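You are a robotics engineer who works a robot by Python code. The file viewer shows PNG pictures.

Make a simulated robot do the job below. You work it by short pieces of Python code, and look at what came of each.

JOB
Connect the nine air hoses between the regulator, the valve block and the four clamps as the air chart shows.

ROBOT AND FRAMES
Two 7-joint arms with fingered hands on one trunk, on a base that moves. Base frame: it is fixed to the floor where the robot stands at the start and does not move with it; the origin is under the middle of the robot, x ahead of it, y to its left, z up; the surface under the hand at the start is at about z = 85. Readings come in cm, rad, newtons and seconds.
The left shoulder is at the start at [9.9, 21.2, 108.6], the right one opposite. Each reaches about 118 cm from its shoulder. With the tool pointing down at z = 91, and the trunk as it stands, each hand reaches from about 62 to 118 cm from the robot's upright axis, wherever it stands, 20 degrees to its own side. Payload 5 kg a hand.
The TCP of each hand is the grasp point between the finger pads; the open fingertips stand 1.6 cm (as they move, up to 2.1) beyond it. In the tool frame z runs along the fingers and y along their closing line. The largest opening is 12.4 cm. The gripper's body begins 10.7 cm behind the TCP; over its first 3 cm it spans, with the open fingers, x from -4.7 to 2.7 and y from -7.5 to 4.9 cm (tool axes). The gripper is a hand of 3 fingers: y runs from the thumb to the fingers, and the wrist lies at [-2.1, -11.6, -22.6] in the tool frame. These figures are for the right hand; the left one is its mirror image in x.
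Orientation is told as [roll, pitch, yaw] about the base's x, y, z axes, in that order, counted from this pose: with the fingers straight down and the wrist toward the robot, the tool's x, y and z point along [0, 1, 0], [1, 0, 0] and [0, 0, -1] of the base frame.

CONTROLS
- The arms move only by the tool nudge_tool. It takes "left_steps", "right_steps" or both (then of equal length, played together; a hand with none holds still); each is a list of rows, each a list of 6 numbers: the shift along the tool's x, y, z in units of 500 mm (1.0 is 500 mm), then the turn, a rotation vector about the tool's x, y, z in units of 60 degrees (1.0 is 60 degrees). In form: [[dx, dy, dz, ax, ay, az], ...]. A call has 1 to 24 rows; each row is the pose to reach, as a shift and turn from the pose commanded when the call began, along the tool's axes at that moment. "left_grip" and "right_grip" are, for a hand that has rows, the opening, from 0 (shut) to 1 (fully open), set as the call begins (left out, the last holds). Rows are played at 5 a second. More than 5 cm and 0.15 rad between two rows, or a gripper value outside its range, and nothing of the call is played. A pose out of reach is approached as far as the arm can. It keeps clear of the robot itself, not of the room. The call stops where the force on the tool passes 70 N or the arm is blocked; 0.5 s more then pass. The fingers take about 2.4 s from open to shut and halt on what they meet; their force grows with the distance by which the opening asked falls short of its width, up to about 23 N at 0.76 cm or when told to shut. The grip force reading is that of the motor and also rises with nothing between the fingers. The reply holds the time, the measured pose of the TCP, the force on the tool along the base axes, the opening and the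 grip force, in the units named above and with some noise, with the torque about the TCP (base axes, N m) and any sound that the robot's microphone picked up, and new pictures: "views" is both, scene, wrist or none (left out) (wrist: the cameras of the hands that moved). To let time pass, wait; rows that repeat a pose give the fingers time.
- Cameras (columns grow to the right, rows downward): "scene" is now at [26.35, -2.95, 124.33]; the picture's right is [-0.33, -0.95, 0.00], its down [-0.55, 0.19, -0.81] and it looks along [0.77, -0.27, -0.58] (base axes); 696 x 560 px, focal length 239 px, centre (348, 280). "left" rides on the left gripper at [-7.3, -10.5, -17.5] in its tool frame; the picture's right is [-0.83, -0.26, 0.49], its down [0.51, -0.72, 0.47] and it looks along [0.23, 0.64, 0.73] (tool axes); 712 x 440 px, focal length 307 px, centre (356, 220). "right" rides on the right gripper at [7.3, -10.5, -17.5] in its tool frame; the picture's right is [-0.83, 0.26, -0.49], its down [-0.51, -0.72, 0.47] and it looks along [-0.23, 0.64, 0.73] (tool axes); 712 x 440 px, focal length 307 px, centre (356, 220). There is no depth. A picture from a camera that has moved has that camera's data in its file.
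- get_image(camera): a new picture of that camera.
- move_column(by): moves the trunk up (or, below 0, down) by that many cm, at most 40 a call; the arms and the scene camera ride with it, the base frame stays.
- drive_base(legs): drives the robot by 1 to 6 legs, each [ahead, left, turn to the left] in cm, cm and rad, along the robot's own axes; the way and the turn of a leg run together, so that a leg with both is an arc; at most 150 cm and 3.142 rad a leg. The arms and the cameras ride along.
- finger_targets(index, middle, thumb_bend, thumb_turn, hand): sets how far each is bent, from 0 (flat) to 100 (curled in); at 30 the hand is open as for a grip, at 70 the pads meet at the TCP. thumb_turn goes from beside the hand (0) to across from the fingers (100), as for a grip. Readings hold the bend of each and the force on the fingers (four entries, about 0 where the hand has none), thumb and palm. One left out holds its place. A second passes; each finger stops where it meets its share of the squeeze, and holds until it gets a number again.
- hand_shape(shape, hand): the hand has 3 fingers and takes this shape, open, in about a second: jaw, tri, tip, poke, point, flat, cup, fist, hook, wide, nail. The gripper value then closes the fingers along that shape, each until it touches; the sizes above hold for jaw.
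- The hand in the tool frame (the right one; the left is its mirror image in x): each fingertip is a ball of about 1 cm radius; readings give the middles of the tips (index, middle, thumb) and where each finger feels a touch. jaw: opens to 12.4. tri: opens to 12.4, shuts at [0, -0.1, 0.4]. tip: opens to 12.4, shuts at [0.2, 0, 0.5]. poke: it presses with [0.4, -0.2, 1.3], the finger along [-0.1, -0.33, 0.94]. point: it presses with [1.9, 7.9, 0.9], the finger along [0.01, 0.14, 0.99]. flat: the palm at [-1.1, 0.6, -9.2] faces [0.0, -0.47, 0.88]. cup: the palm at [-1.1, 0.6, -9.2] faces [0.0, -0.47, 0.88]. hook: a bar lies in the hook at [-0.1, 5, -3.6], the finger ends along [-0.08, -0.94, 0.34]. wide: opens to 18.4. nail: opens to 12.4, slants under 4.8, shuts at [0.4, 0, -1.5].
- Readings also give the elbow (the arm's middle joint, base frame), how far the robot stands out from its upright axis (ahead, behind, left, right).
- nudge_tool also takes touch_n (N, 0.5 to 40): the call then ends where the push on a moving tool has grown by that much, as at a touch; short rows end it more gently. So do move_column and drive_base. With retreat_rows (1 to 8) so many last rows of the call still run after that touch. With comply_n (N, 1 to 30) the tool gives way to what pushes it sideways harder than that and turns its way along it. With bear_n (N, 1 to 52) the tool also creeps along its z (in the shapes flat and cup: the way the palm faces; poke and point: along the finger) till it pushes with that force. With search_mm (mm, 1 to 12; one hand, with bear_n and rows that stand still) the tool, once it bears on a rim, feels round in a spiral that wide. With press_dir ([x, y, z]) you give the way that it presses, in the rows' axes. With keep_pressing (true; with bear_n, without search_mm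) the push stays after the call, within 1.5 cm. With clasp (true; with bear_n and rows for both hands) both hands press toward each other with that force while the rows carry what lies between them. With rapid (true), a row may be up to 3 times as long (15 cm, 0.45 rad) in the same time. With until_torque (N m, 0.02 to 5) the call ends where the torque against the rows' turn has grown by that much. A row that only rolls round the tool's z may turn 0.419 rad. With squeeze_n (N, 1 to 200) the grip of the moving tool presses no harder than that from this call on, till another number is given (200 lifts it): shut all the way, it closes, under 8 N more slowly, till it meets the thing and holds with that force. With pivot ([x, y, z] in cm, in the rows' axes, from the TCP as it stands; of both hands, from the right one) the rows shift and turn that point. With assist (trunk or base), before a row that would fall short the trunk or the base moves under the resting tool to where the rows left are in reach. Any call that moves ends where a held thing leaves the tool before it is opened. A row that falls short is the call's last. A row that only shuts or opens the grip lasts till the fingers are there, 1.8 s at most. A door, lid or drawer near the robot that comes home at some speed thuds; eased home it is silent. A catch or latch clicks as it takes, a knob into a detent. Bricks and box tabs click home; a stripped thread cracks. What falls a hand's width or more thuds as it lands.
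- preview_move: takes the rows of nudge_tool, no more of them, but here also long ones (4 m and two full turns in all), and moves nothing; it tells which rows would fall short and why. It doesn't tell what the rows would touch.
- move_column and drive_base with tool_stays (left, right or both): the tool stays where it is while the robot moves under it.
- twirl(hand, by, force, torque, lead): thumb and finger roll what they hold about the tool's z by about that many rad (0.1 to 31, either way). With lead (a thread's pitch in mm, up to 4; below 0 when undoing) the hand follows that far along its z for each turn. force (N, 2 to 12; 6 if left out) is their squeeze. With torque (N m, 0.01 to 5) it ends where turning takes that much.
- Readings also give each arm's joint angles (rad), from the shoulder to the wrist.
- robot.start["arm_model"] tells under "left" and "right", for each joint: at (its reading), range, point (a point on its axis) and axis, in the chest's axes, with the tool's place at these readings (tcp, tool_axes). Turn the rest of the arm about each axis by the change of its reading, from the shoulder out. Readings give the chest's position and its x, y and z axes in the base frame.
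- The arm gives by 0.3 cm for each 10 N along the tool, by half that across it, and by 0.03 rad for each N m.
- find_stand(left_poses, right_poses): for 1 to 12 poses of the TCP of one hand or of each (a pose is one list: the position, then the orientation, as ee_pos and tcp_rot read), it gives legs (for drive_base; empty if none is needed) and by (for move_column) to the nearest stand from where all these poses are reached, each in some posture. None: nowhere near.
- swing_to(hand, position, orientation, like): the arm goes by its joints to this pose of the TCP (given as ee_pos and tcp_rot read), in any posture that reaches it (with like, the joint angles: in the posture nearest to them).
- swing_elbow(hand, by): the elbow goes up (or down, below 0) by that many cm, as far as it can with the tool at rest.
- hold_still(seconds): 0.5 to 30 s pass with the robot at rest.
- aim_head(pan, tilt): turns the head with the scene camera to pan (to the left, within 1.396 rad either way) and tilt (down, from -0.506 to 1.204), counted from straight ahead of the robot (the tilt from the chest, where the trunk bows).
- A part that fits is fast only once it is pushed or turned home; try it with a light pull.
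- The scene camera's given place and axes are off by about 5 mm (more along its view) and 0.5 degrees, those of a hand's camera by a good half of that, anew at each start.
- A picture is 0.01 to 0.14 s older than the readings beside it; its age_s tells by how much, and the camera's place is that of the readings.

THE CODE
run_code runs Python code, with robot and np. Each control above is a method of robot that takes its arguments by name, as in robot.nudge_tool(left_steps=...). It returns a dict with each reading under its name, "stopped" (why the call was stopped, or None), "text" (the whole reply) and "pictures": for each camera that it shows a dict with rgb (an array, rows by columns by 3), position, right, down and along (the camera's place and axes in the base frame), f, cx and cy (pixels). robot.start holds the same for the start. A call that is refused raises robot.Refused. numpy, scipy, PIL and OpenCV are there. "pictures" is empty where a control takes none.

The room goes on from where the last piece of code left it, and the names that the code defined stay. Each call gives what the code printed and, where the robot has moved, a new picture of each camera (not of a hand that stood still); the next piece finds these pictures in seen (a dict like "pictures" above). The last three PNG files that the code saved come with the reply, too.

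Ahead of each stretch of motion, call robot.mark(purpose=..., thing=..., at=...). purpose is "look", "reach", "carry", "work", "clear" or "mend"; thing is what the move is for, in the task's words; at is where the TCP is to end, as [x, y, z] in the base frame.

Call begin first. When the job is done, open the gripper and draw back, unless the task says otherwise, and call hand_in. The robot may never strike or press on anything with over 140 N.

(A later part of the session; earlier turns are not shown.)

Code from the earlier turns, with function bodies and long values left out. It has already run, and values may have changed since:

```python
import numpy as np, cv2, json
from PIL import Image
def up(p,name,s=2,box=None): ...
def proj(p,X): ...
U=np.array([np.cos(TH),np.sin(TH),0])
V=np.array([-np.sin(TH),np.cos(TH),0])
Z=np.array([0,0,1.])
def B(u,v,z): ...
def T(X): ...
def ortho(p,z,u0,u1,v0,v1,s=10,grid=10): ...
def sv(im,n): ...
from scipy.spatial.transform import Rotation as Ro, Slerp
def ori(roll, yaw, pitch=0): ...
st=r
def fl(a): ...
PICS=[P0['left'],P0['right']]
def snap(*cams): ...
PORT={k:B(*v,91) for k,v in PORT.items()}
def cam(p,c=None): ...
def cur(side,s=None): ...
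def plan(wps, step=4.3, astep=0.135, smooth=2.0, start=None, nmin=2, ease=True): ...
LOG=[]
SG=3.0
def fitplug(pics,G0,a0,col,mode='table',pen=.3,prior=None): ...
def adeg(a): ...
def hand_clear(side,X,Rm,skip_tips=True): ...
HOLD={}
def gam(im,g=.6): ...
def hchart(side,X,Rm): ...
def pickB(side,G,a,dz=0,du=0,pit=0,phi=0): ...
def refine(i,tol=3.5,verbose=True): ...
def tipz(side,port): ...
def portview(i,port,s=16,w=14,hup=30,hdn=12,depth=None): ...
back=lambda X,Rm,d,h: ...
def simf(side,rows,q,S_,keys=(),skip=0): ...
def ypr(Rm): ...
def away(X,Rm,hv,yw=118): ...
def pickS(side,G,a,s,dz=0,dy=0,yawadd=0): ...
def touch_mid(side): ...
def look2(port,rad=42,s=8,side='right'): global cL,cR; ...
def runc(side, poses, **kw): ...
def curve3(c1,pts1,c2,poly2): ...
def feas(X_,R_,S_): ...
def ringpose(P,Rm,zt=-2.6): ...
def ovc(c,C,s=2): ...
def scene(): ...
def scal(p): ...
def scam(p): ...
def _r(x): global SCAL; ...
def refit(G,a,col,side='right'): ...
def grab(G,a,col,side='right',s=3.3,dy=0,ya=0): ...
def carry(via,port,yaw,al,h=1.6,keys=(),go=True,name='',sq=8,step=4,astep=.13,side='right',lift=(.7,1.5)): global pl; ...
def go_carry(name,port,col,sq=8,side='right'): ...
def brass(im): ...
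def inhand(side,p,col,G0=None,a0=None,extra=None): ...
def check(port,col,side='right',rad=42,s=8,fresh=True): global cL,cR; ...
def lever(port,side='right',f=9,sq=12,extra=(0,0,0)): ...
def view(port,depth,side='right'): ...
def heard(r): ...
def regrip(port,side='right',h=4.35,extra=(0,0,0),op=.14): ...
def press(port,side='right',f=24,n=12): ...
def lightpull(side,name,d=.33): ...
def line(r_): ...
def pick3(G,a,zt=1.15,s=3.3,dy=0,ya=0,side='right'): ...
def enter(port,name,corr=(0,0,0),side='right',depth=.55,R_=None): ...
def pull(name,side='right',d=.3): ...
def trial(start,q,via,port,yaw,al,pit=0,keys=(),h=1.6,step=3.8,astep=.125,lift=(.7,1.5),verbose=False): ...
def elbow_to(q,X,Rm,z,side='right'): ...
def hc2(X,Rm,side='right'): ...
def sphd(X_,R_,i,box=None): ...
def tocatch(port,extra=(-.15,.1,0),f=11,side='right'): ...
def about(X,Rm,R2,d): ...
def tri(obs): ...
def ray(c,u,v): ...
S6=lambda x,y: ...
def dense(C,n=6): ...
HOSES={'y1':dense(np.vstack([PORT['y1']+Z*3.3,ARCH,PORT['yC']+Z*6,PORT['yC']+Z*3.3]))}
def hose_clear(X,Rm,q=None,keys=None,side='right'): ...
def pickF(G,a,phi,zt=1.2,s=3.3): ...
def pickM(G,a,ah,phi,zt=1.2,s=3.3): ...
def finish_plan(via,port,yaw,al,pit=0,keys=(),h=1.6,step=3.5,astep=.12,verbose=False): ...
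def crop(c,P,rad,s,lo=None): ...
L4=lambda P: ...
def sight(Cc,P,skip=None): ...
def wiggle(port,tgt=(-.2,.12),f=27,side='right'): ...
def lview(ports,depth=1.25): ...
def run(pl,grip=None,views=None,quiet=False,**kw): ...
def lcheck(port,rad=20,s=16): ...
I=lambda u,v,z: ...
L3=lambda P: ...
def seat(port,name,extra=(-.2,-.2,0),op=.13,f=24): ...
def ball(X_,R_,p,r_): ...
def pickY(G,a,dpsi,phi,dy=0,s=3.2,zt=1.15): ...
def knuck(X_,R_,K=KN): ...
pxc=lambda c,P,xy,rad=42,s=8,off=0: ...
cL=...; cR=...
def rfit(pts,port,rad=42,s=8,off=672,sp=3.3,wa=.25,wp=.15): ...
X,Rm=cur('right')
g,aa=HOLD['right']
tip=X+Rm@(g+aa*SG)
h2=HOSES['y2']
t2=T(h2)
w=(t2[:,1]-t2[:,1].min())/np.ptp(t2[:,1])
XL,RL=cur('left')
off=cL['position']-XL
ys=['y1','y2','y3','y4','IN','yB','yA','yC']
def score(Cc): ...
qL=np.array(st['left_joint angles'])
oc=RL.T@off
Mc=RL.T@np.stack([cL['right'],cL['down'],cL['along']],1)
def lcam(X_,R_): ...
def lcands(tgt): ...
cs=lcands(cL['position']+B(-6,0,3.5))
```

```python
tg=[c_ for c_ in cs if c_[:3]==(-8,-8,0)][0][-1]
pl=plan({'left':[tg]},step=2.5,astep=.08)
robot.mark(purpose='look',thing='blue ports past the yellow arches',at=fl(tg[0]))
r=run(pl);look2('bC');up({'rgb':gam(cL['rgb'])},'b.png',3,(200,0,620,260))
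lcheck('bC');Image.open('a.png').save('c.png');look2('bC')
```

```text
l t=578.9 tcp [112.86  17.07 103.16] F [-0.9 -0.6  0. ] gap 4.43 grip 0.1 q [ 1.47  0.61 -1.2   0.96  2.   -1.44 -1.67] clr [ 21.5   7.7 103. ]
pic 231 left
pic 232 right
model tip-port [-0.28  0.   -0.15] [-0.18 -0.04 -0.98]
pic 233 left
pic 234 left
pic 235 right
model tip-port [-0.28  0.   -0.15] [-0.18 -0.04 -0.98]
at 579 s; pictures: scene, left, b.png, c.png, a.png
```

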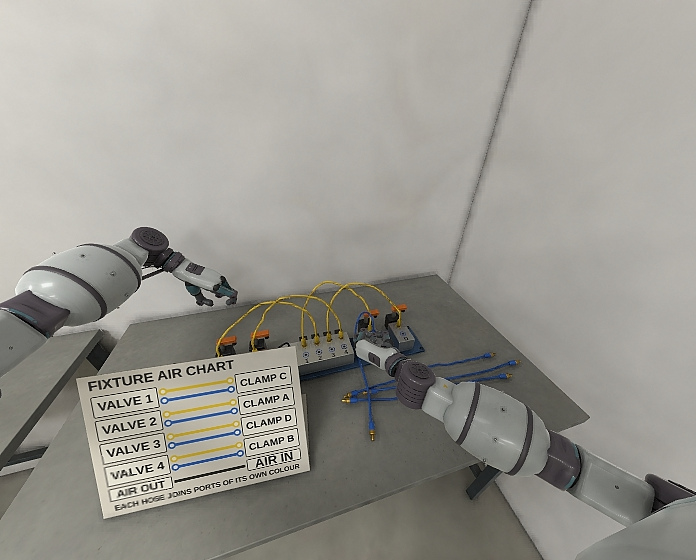

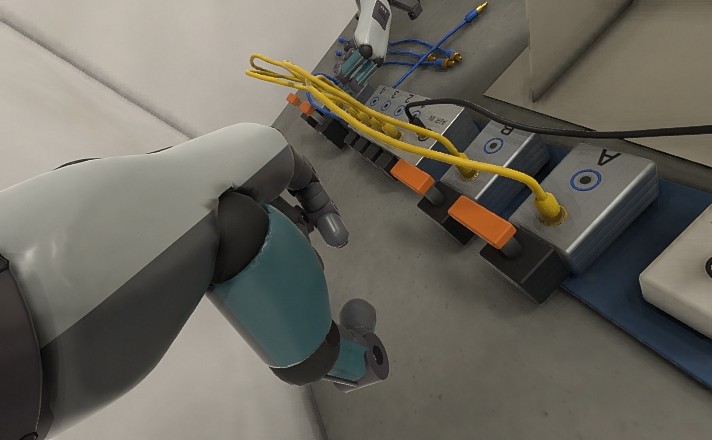

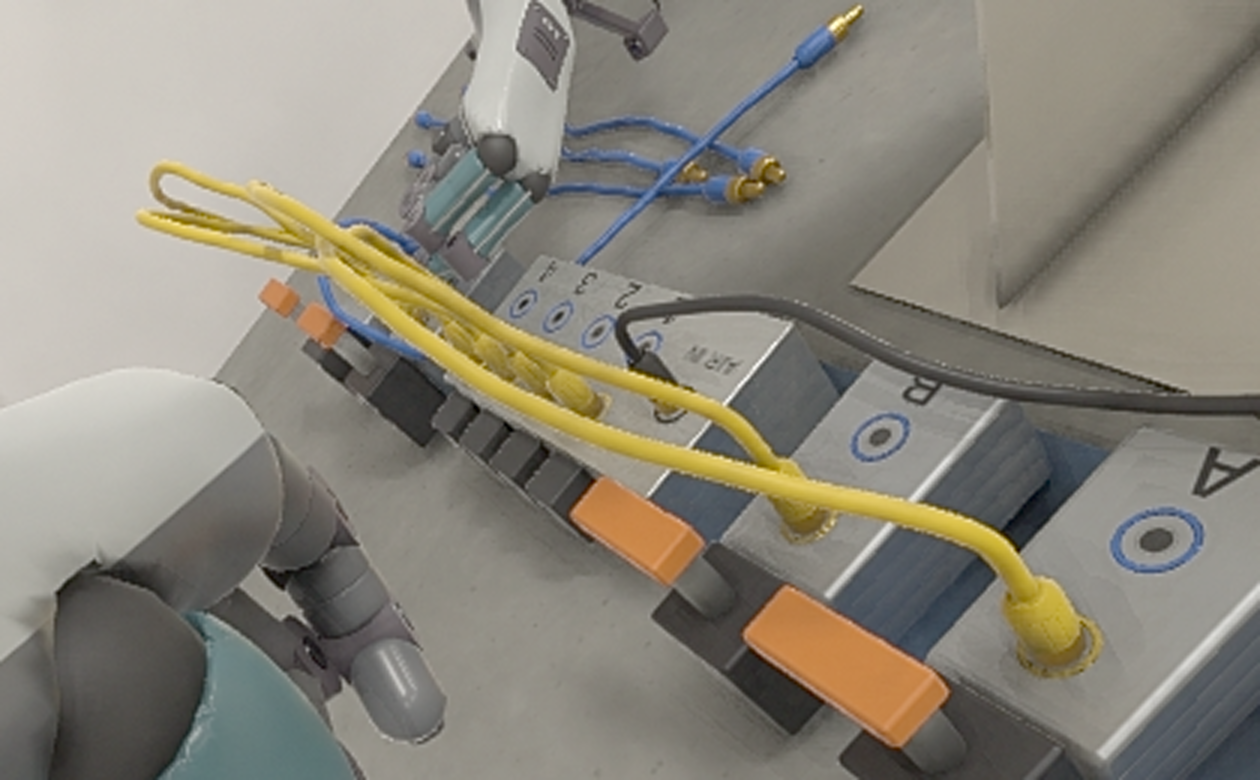

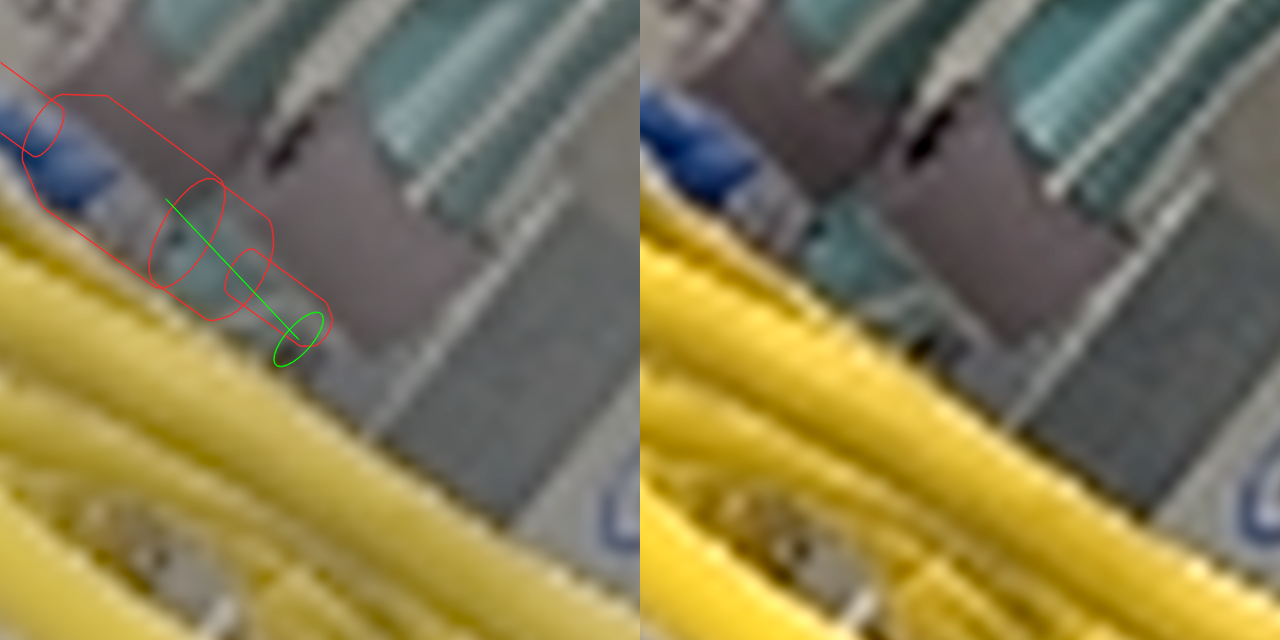

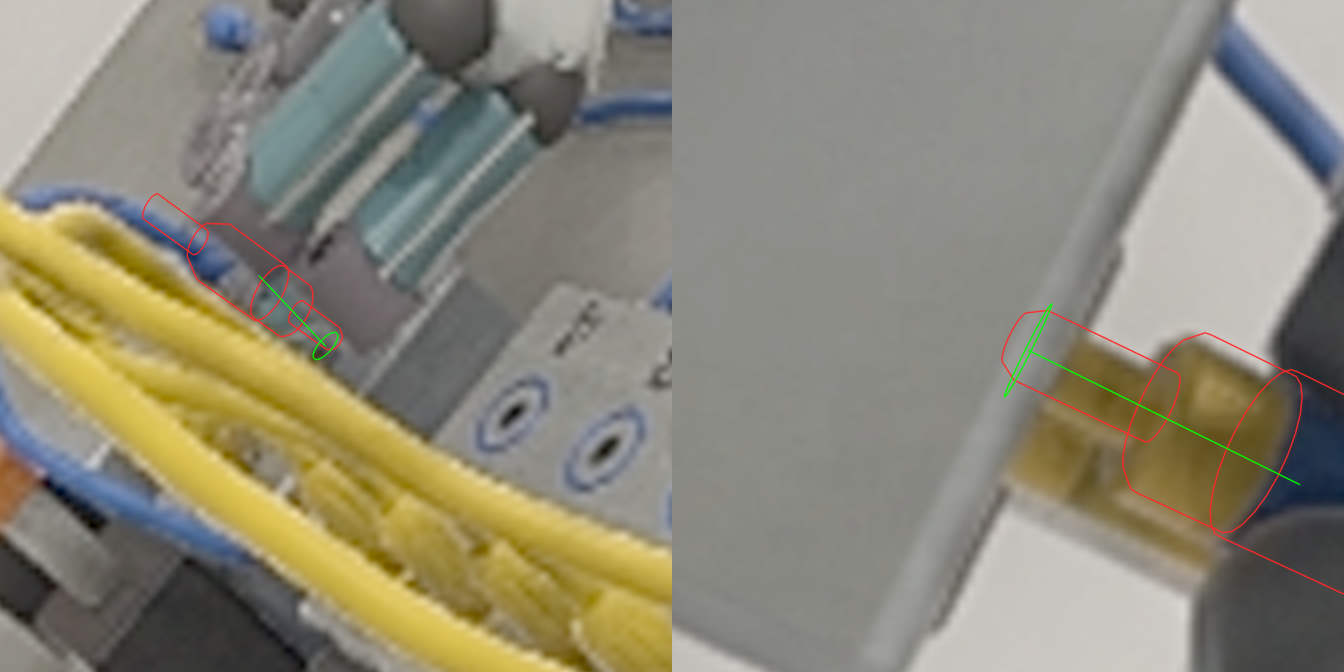

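```python
ims=[]
for i in(225,227,229):
    c=refine(i,verbose=False);ct=proj(c,PORT['bC']);s=20;x0,y0=ct-[13,16]
    im=cv2.warpAffine(c['rgb'],np.array([[1/s,0,x0],[0,1/s,y0]]),(22*s,24*s),flags=cv2.INTER_CUBIC|cv2.WARP_INVERSE_MAP);im=gam(im,.7)
    f=lambda P:np.round((proj(c,P)-[x0,y0])*s).astype(int)
    for du in(-.5,0,.5,1):
        for h in(0,1): cv2.circle(im,tuple(f(PORT['bC']+B(du,0,h))),3,(255,0,0) if du==0 else (0,255,255),-1)
    ims.append(im)
sv(np.hstack(ims),'a.png')
```

```text
at 579 s; pictures: a.png
```

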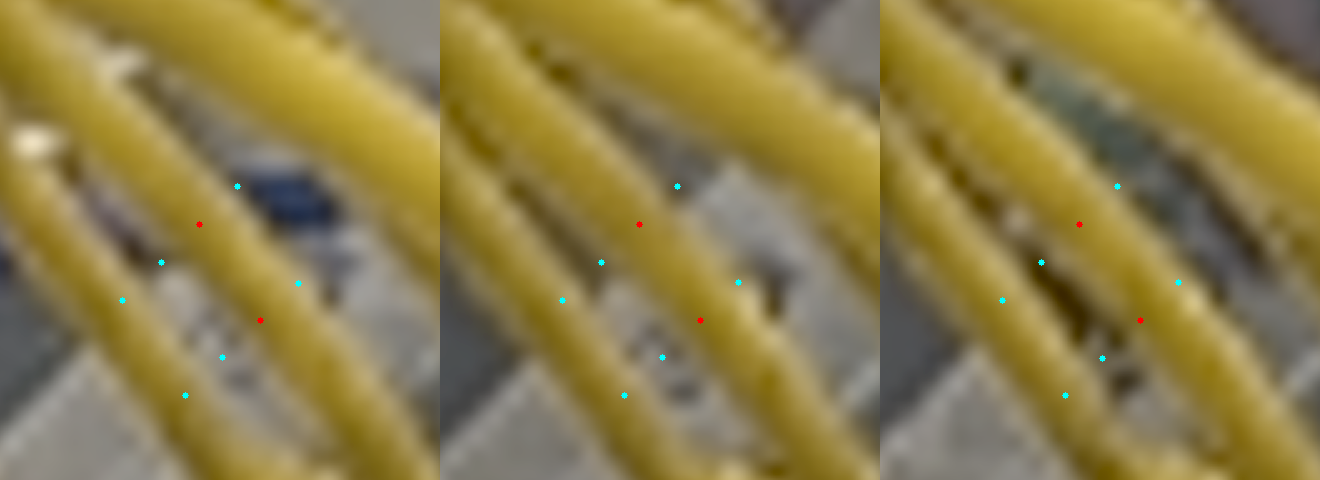

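```python
X,Rm=cur('right');g,aa=HOLD['right'];a=Rm@aa
def reenter(port,name,d,depth=.75,up_=.35):
    X,Rm=cur('right');g,aa=HOLD['right'];a=Rm@aa;z0=T(X+Rm@(g+aa*SG)-PORT[port])[2];D=B(d[0],d[1],0)
    robot.mark(purpose='work',thing=name,at=fl(X+D-Z*(depth+z0)))
    ds=[up_,up_*.9,0,-.2,-.4,-.4-(depth+z0-.4)/2,-(depth+z0)] if depth+z0>.55 else [up_,up_*.9,0,-.2,-.4,-.55]
    rows=[(X+D*(0.3 if i==0 else 1)-a*(h/-a[2]),Rm) for i,h in enumerate(ds)]
    runc('right',rows,touch_n=5);return tipz('right',port)
d=reenter('bC','blue hose 1 into clamp C blue port',(-.35,0),depth=.85)
```

```text
STOPPED: stopped in row 5 (right hand): the force on the tool changed by as much as was asked; the commanded pose now lies on the row's line, as far along as the tool got
  > ['right_touch: [[0.45, 0.42, -1.18], -, [0.28, -0.8, -1.42]]']
r t=580.3 tcp [ 97.63 -30.27  94.39] F [1.1 0.  0.8] gap 0.8 grip 11.2 q [ 0.31  0.83 -0.61  2.04 -0.55 -0.54 -0.2 ] clr [19.2 26.4 25.7]
  tip-port [-0.58  0.   -0.02]
at 580 s; pictures: scene, right
```

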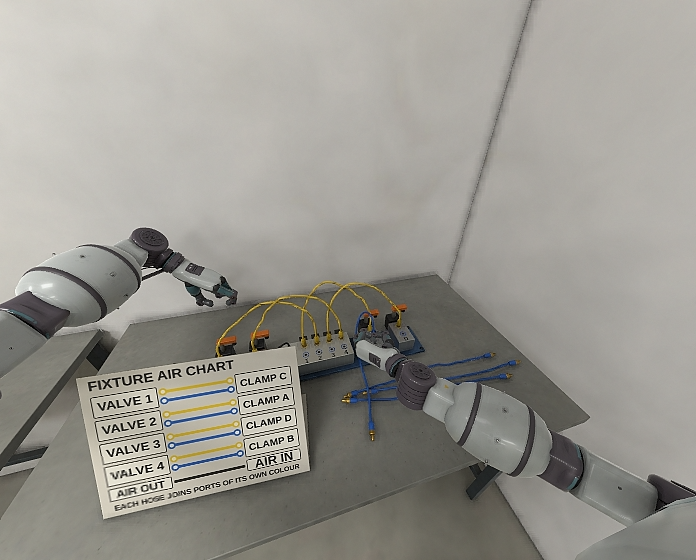

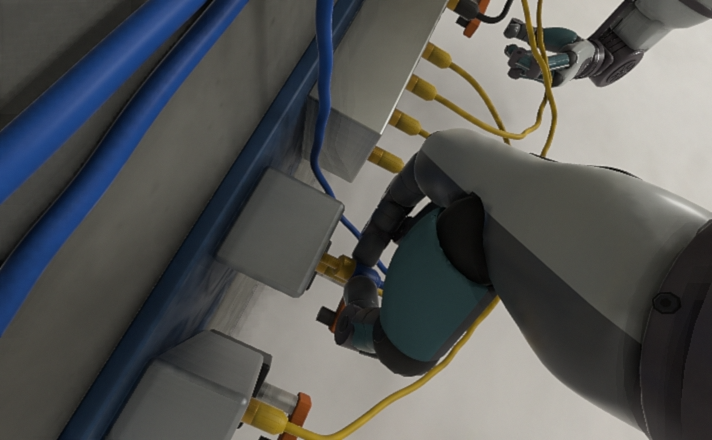

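```python
look2('bC')
ims=[]
for i in(233,len(PICS)-2):
    c=refine(i,verbose=False);ct=proj(c,PORT['bC']);s=20;x0,y0=ct-[20,18]
    im=cv2.warpAffine(c['rgb'],np.array([[1/s,0,x0],[0,1/s,y0]]),(30*s,28*s),flags=cv2.INTER_CUBIC|cv2.WARP_INVERSE_MAP);im=gam(im,.6)
    f=lambda P:np.round((proj(c,P)-[x0,y0])*s).astype(int)
    for du in(-.5,0,.5,1):
        for h in(0,1,4): cv2.circle(im,tuple(f(PORT['bC']+B(du,0,h))),3,(255,0,0) if du==0 else (0,255,255),-1)
    ims.append(im)
sv(np.hstack(ims),'b.png')
sv(np.hstack([crop(cam(PICS[i]),PORT['bC']+Z*1,42,8) for i in(230,len(PICS)-1)]),'c.png')
```

```text
pic 236 left
pic 237 right
model tip-port [-0.58  0.   -0.02] [-0.18 -0.04 -0.98]
at 580 s; pictures: a.png, b.png, c.png
```

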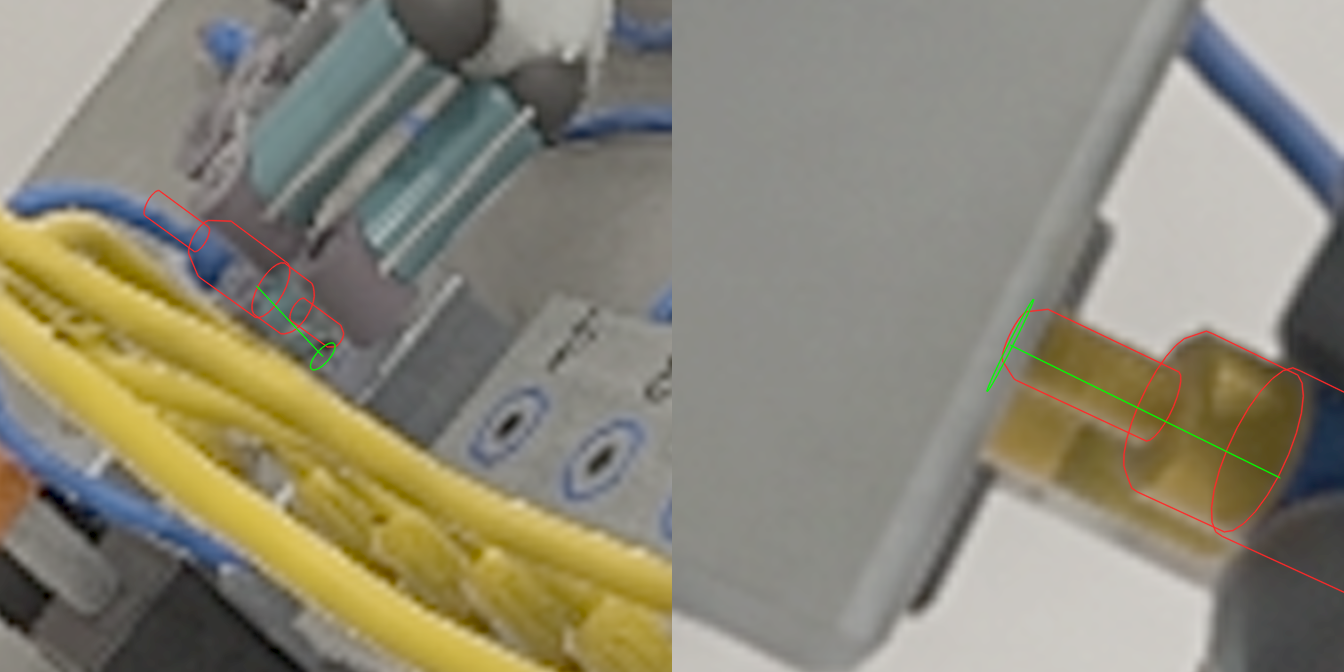

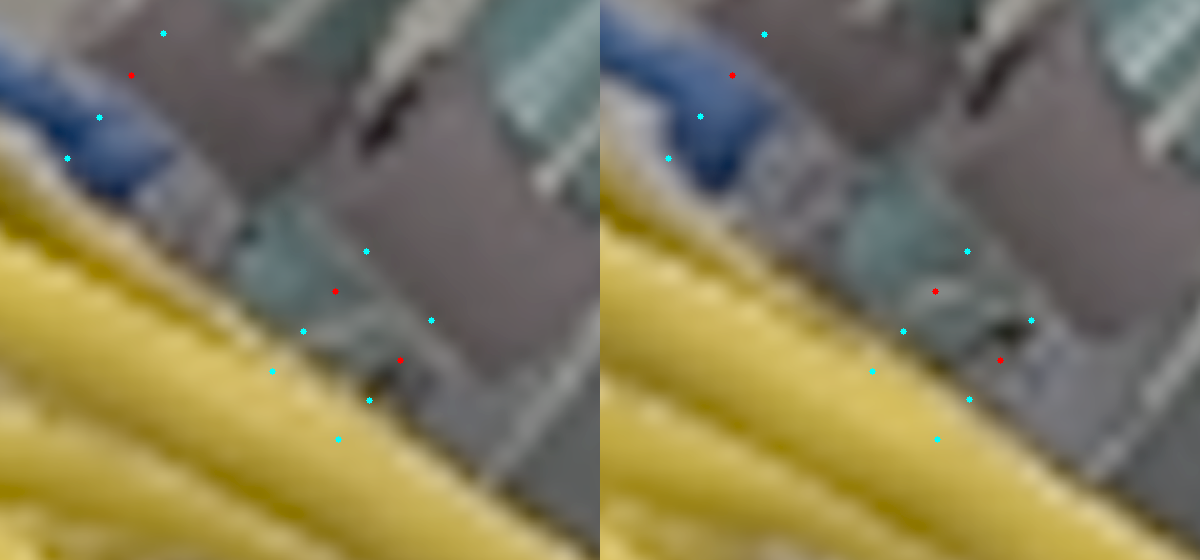

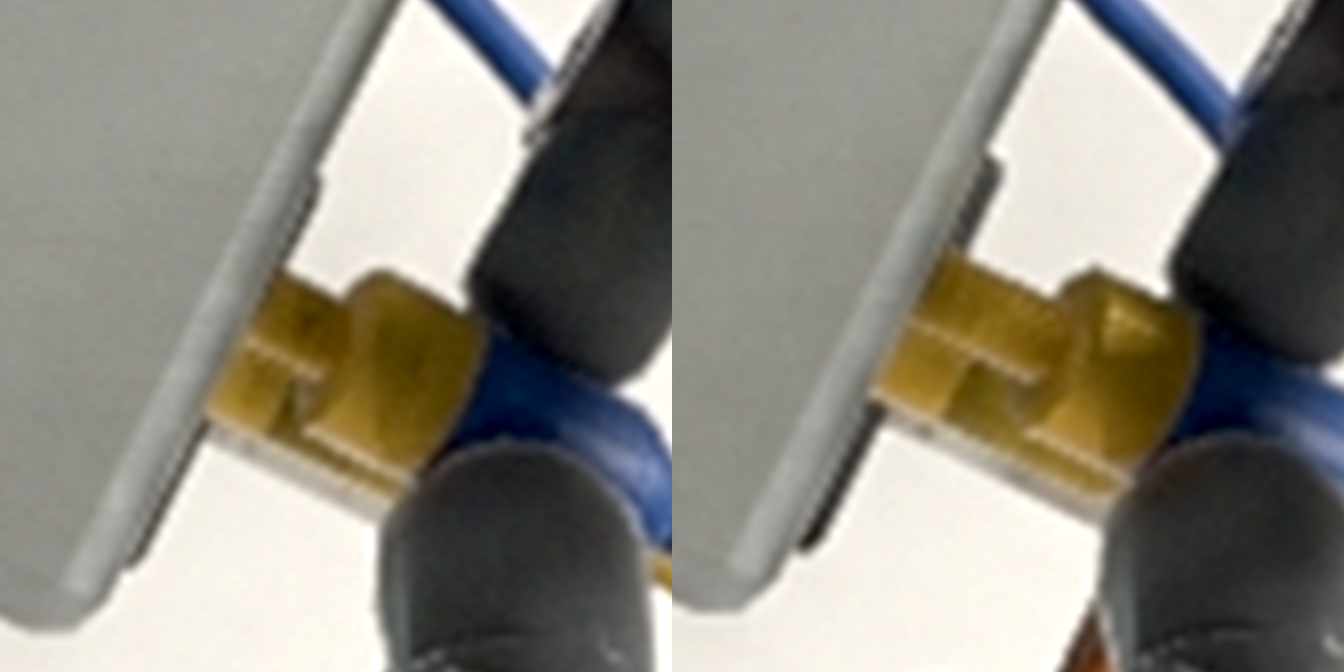

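```python
for iL,iR,xy,nb in[(233,235,(378,385),None),(236,237,(410,333),None)]:
    c=refine(iL,verbose=False);pL=proj(c,PORT['bC'])-[20,18]+np.array(xy)/20
    c2=cam(PICS[iR]);o=proj(c2,PORT['bC']+Z*1)-42
    for xr in ([(262,305)] if iL==233 else [(258,288)]):
        P,e=tri([(c,*pL),(c2,*(o+np.array(xr)/8))]);print(T(P-PORT['bC']),e)
# where the yellow plug behind shows the lateral error of this camera
c2=cam(PICS[237]);o=proj(c2,PORT['bC']+Z*1)-42
print((proj(c2,PORT['yC']+Z*.5)-o)*8+[672,0],(proj(c2,PORT['bC']+Z*.5)-o)*8+[672,0])
X,Rm=cur('right')
for al in(81,84,87,90):
    R2=ori(-al,66,2);g,aa=HOLD['right'];X2=PORT['bC']-Z*.8-R2@(g+aa*SG);print(al,hand_clear('right',X2,R2),hc2(X2,R2),simf('right',[(X2,R2)],np.array(st['right_joint angles']),st,('yC','y4')))
```

```text
[0.35 0.07 0.22] [array([-0.59, -0.56]), array([-1.56, -1.82])]
[-0.24  0.06  0.18] [array([-0.2 , -0.19]), array([-0.55, -0.64])]
[909.03 337.88] [953.82 309.35]
81 (1.2, 1, 8) (1.2, 1, 8, 19.7) {'q': array([ 0.32,  0.81, -0.62,  2.02, -0.55, -0.52, -0.2 ]), 'mg': np.float64(0.5), 'cl': array([19.7, 26.3, 26.1]), 'dq': np.float64(0.03), 'bad': 0, 'hb': 1.2, 'pc': np.float64(1.5), 'n': 1, 'elb': array([ 39., -60., 102.])}
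84 (1.0, 4, 0) (1.0, 4, 0, 19.7) {'q': array([ 0.28,  0.78, -0.58,  2.01, -0.65, -0.49, -0.18]), 'mg': np.float64(0.51), 'cl': array([19.6, 26.1, 27.1]), 'dq': np.float64(0.1), 'bad': 0, 'hb': 1.0, 'pc': np.float64(1.6), 'n': 1, 'elb': array([ 38., -59., 101.])}
87 (0.7, 4, 0) (0.7, 4, 0, 19.6) {'q': array([ 0.25,  0.74, -0.54,  1.99, -0.75, -0.45, -0.16]), 'mg': np.float64(0.52), 'cl': array([19.6, 25.8, 28.4]), 'dq': np.float64(0.2), 'bad': 0, 'hb': 0.7, 'pc': np.float64(1.8), 'n': 1, 'elb': array([ 37., -57., 100.])}
90 (0.4, 4, 0) (0.4, 4, 0, 19.6) {'q': array([ 0.21,  0.7 , -0.5 ,  1.98, -0.86, -0.41, -0.13]), 'mg': np.float64(0.54), 'cl': array([19.6, 25.6, 29.9]), 'dq': np.float64(0.31), 'bad': 0, 'hb': 0.4, 'pc': np.float64(2.0), 'n': 1, 'elb': array([ 36., -56.,  98.])}
at 580 s; pictures: none, as the robot has not moved
```

```python
X,Rm=cur('right');m_=X+Rm@touch_mid('right');t_=PORT['bC']+B(-.27,.06,0.0);a_=(t_-m_)/np.linalg.norm(t_-m_);print(T(a_),np.linalg.norm(t_-m_))
HOLD['right']=(Rm.T@(t_-a_*SG-X),Rm.T@a_)
d=reenter('bC','blue hose 1 into clamp C blue port',(.36,.04),depth=.8,up_=.3)
```

```text
[-0.08 -0.02 -1.  ] 3.182316819527852
STOPPED: stopped in row 7 (right hand): the force on the tool changed by as much as was asked; the commanded pose now lies on the row's line, as far along as the tool got
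  > ['right_touch: [[0.48, 0.53, -1.09], -, [0.27, -0.75, -1.36]]']
r t=582.4 tcp [ 97.96 -30.14  94.08] F [ 0.7 -1.3  2.1] gap 0.77 grip 10.9 q [ 0.32  0.82 -0.61  2.03 -0.56 -0.53 -0.2 ] clr [19.4 26.3 25.9]
  tip-port [ 0.06  0.19 -0.31]
at 582 s; pictures: scene, right
```

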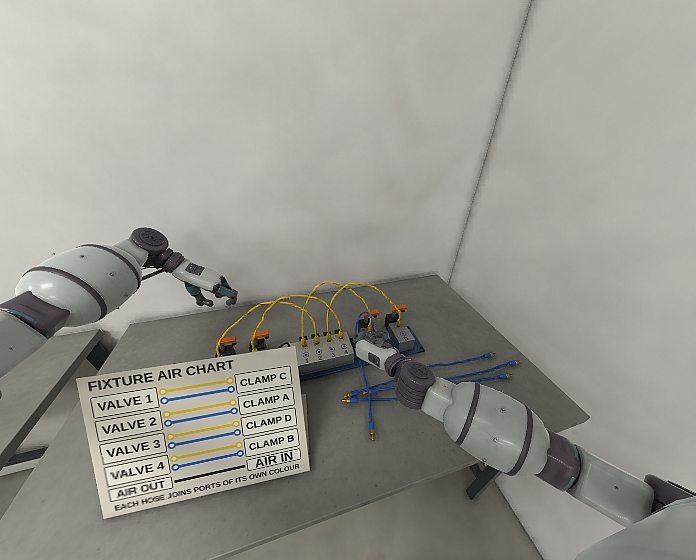

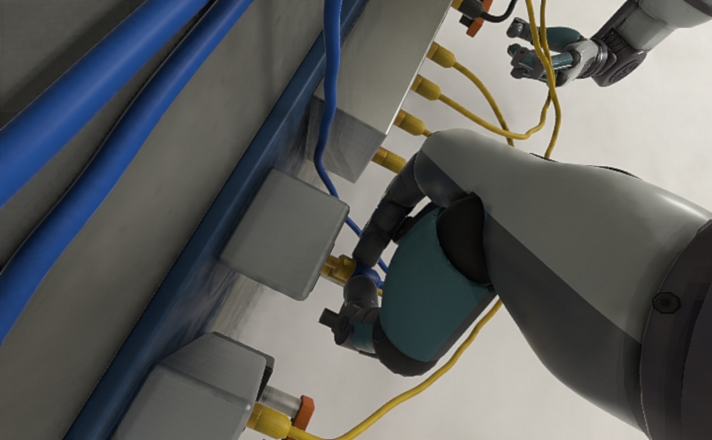

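```python
tocatch('bC',extra=(-.1,0.05,0),f=11)
snap('right');cR=cam(PICS[-1]);sv(np.hstack([crop(cam(PICS[i]),PORT['bC']+Z*1,42,8) for i in(237,len(PICS)-1)]),'c.png')
```

```text
lever by [-0.47 -0.16  0.  ]
  > ['right_mean force: [1.6, 2.1, 7.33]', 'right_touch: [[0.49, 0.61, -1.35], -, [0.35, -0.62, -1.37]]']
r t=583.8 tcp [ 97.46 -30.32  93.81] F [ 1.   2.2 10.1] gap 0.67 grip 18.3 q [ 0.29  0.81 -0.6   2.03 -0.58 -0.52 -0.19] clr [19.4 26.4 26.2]
right tips [ 0.55  1.19 -1.43] [ 0.3  -1.54 -1.72] world [ 96.57 -28.64  93.44] [ 95.24 -31.02  93.81] ff [16.2, 0.0, 0.0, 0.0, 13.2, 0.0]
pinch-port [-0.17  0.28  2.54] F [ 0.98  2.17 10.1 ] acts at [ 96.64 -29.26  94.3 ] []
pic 238 right
at 584 s; pictures: scene, right, c.png
```

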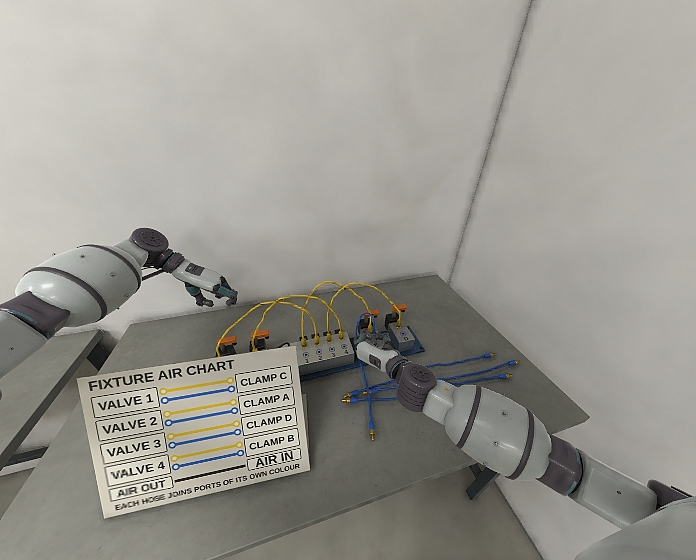

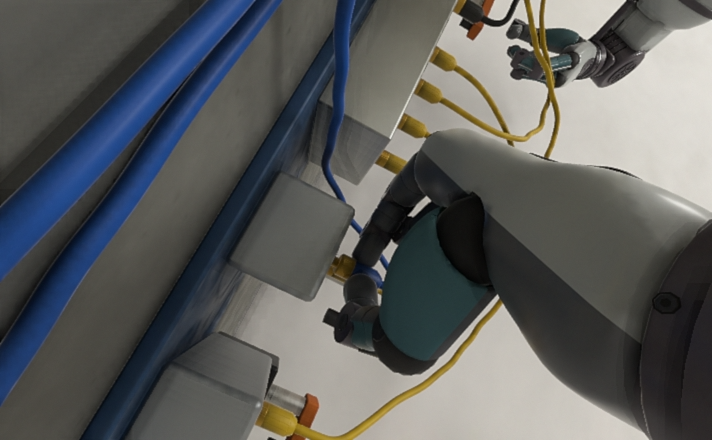

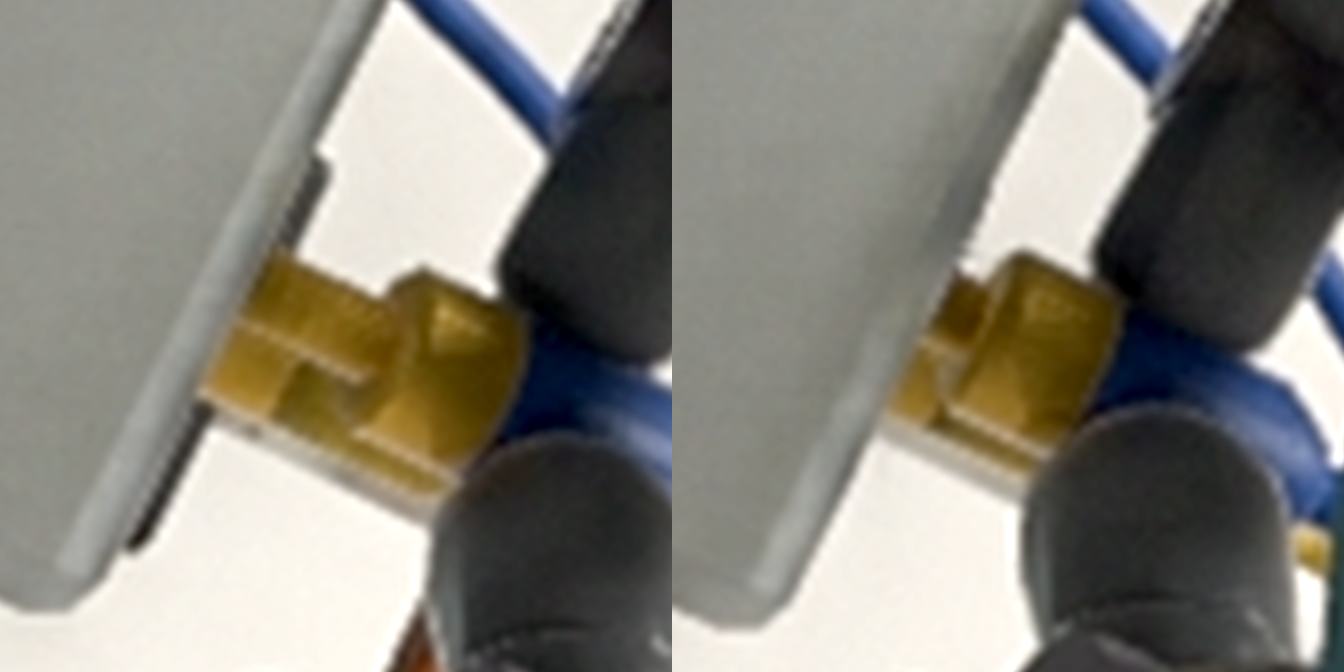

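```python
ok=seat('bC','blue hose 1 at clamp C',extra=(-.15,-.1,0),f=24)
snap('right');cR=cam(PICS[-1]);sv(np.hstack([crop(cam(PICS[i]),PORT['bC']+Z*1,42,8) for i in(238,len(PICS)-1)]),'c.png')
```

```text
r t=585.3 tcp [ 97.5  -30.58  95.76] F [ 0.3 -1.2  0. ] gap 1.66 grip 0.1 q [ 0.32  0.85 -0.61  2.06 -0.52 -0.55 -0.21] clr [19.1 26.7 25.2]
  > ['right_mean force: [-0.25, 3.21, 20.11]', 'right_touch: [[0.9, 0.8, -1.17], -, [0.54, -0.44, -1.04]]', 'heard: snap']
r t=588.6 tcp [ 97.4  -30.33  94.65] F [ 0.   2.4 23.4] gap 0.07 grip 20.0 q [ 0.3   0.82 -0.6   2.04 -0.55 -0.52 -0.2 ] clr [19.3 26.6 25.9]
right tips [ 0.57  1.17 -1.4 ] [-0.1  -1.   -1.61] world [ 96.52 -28.68  94.27] [ 95.56 -30.6   95.02] ff [24.8, 0.1, 0.0, 0.0, 17.8, 0.1]
pinch-port [0.02 0.35 3.04]
True F [ 0.01  2.43 23.4 ] acts at [ 96.67 -29.25  94.3 ]
  > ['right_touch: [[1.02, 0.27, -1.16], -, [0.93, -0.41, -1.0]]']
r t=590.8 tcp [ 97.44 -30.4   95.13] F [0.7 0.2 0.3] gap 0.02 grip 19.6 q [ 0.31  0.83 -0.61  2.06 -0.53 -0.55 -0.21] clr [19.  26.6 25.5]
pull [] None
pic 239 right
at 591 s; pictures: scene, right, c.png
```

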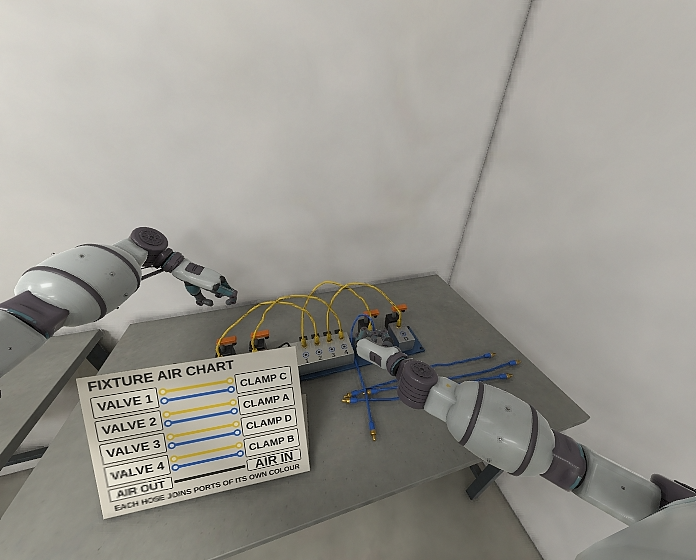

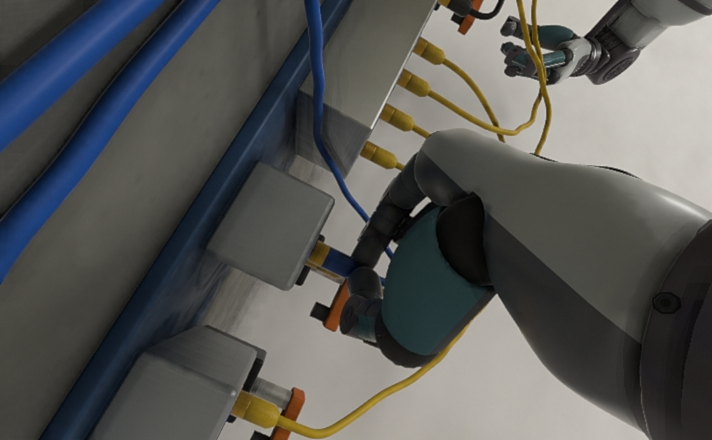

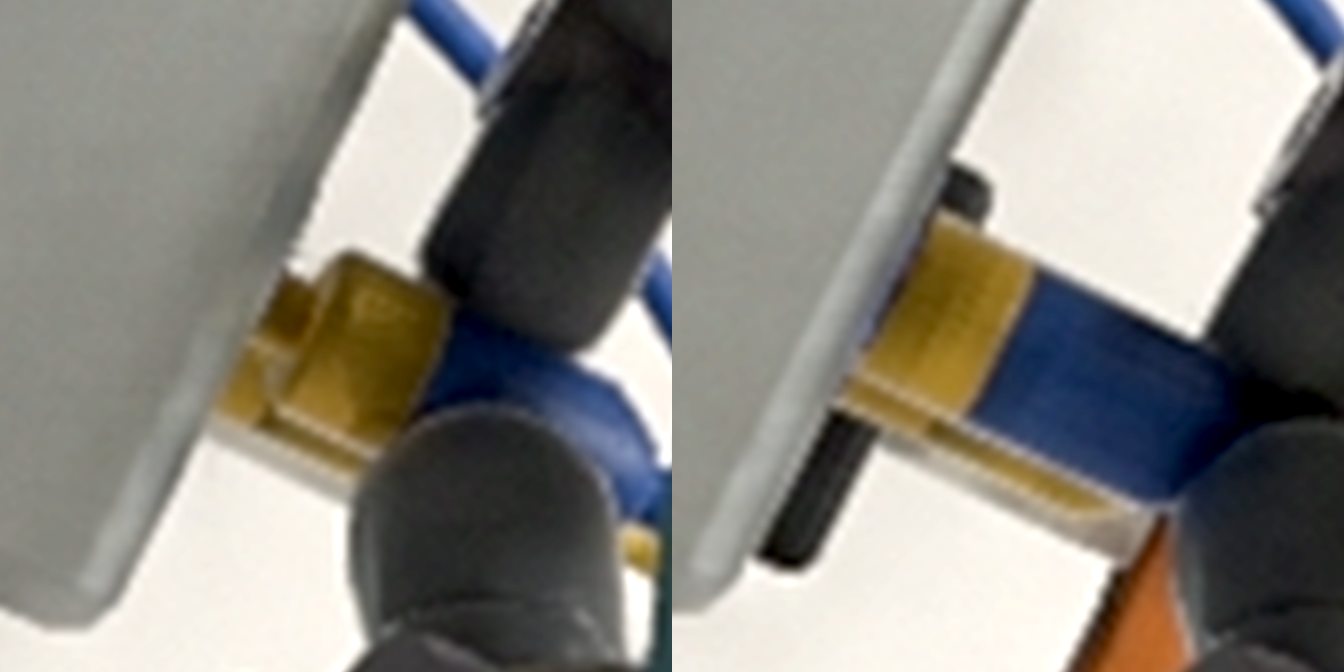

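```python
p=scene();sc=scam(p);snap('left');cL=refine(len(PICS)-1,verbose=False)
sv(np.hstack([gam(ortho(sc,85.7,60,92,-36,-10,20,5),.8),gam(ortho(cL,85.7,60,92,-36,-10,20,5),.8)]),'a.png')
```

```text
pic 240 left
at 591 s; pictures: a.png
```

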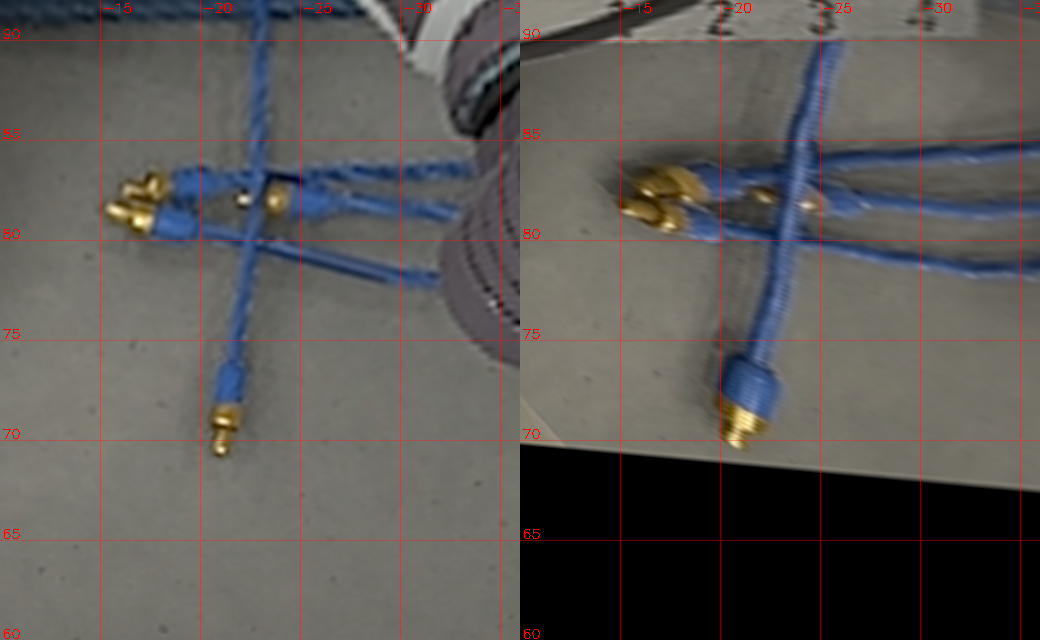

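```python
G0=B(72.4,-21.3,85.75);a0=B(-.99,.12,0);a0/=np.linalg.norm(a0)
G,a,ov,sc_=fitplug([cL],G0,a0,'b');print(T(G),adeg(a),sc_);sv(ov,'a.png')
X,Rm=cur('right');q=np.array(st['right_joint angles'])
hv=pickB('right',G,a,5)
W=[back(X,Rm,1.5,.4),back(X,Rm,4.5,2.5),(B(84,-25,100),ori(-45,72)),(hv[0]+Z*3,ori(-5,adeg(a)-90)),hv]
pl=plan({'right':W},step=3.8,astep=.125)
s_=simf('right',pl['right'],q,st,('y4',),skip=2);print(s_)
pk=pickS('right',G,a,3.3);print(simf('right',[(np.r_[pk[0][:2],84.5],pk[1])],s_['q'],st))
print(min(hchart('right',*x) for x in pl['right']))
```

```text
[ 72.6  -21.28  85.75] 164.10917289331658 1.915366291999817
{'q': array([ 0.62,  1.09, -0.85,  2.23,  1.24, -0.96, -0.42]), 'mg': np.float64(0.1), 'cl': array([10.2, 27. , 17.1]), 'dq': np.float64(0.18), 'bad': 0, 'hb': 6.5, 'pc': np.float64(8.8), 'n': 15, 'elb': array([ 44., -67., 115.])}
{'q': array([ 0.57,  1.06, -0.88,  2.16,  1.2 , -0.9 , -0.47]), 'mg': np.float64(0.35), 'cl': array([10.3, 28.8, 19.2]), 'dq': np.float64(0.07), 'bad': 0, 'hb': 1.3, 'pc': 9, 'n': 1, 'elb': array([ 44., -66., 113.])}
10.189655552574465
at 591 s; pictures: a.png
```

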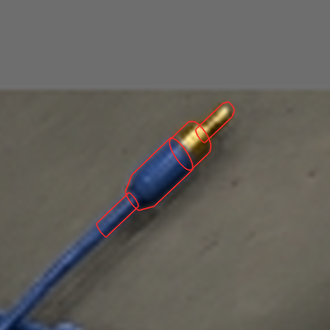

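```python
a=B(np.cos(np.radians(169)),np.sin(np.radians(169)),0);hv=pickB('right',G,a,5)
W=[back(X,Rm,1.5,.4),back(X,Rm,4.5,2.5),(B(84,-25,99),ori(-45,74)),(hv[0]+Z*2,ori(-5,adeg(a)-90)),hv]
pl=plan({'right':W},step=3.8,astep=.125)
robot.mark(purpose='clear',thing='blue hose 1 at clamp C',at=fl(W[1][0]))
r=run({'right':[(X,Rm)]*2+pl['right'][:3]},grip={'right':.15},quiet=True)
robot.mark(purpose='reach',thing='blue hose 1, free plug',at=fl(hv[0]))
r=run({'right':pl['right'][3:]},grip={'right':.19})
snap('left','right');cL=refine(len(PICS)-2,verbose=False);cR=cam(PICS[-1])
G,a,ov,sc_=fitplug([cR],G,a,'b');print(T(G),adeg(a),sc_)
G3,a3,ov3,sc3=fitplug([cR,cL],G,a,'b',mode='free');print(T(G3),T(a3),adeg(a3),sc3)
sv(np.hstack([ov,ov3]),'a.png');sv(portview(cL,'bC',depth=1.25),'b.png')
```

```text
r t=595.9 tcp [ 73.24 -21.43  89.85] F [ 0.1 -0.4 -0.5] gap 2.34 grip 0.1 q [ 0.67  1.1  -0.9   2.21  1.33 -0.96 -0.53] clr [10.3 29.4 18.2]
pic 241 left
pic 242 right
[ 72.24 -21.51  85.75] 174.03234844341608 2.650526285171509
[ 72.34 -21.44  85.6 ] [-0.99  0.12 -0.05] 172.89874523060053 4.485091686248779
at 596 s; pictures: scene, right, a.png, b.png
```

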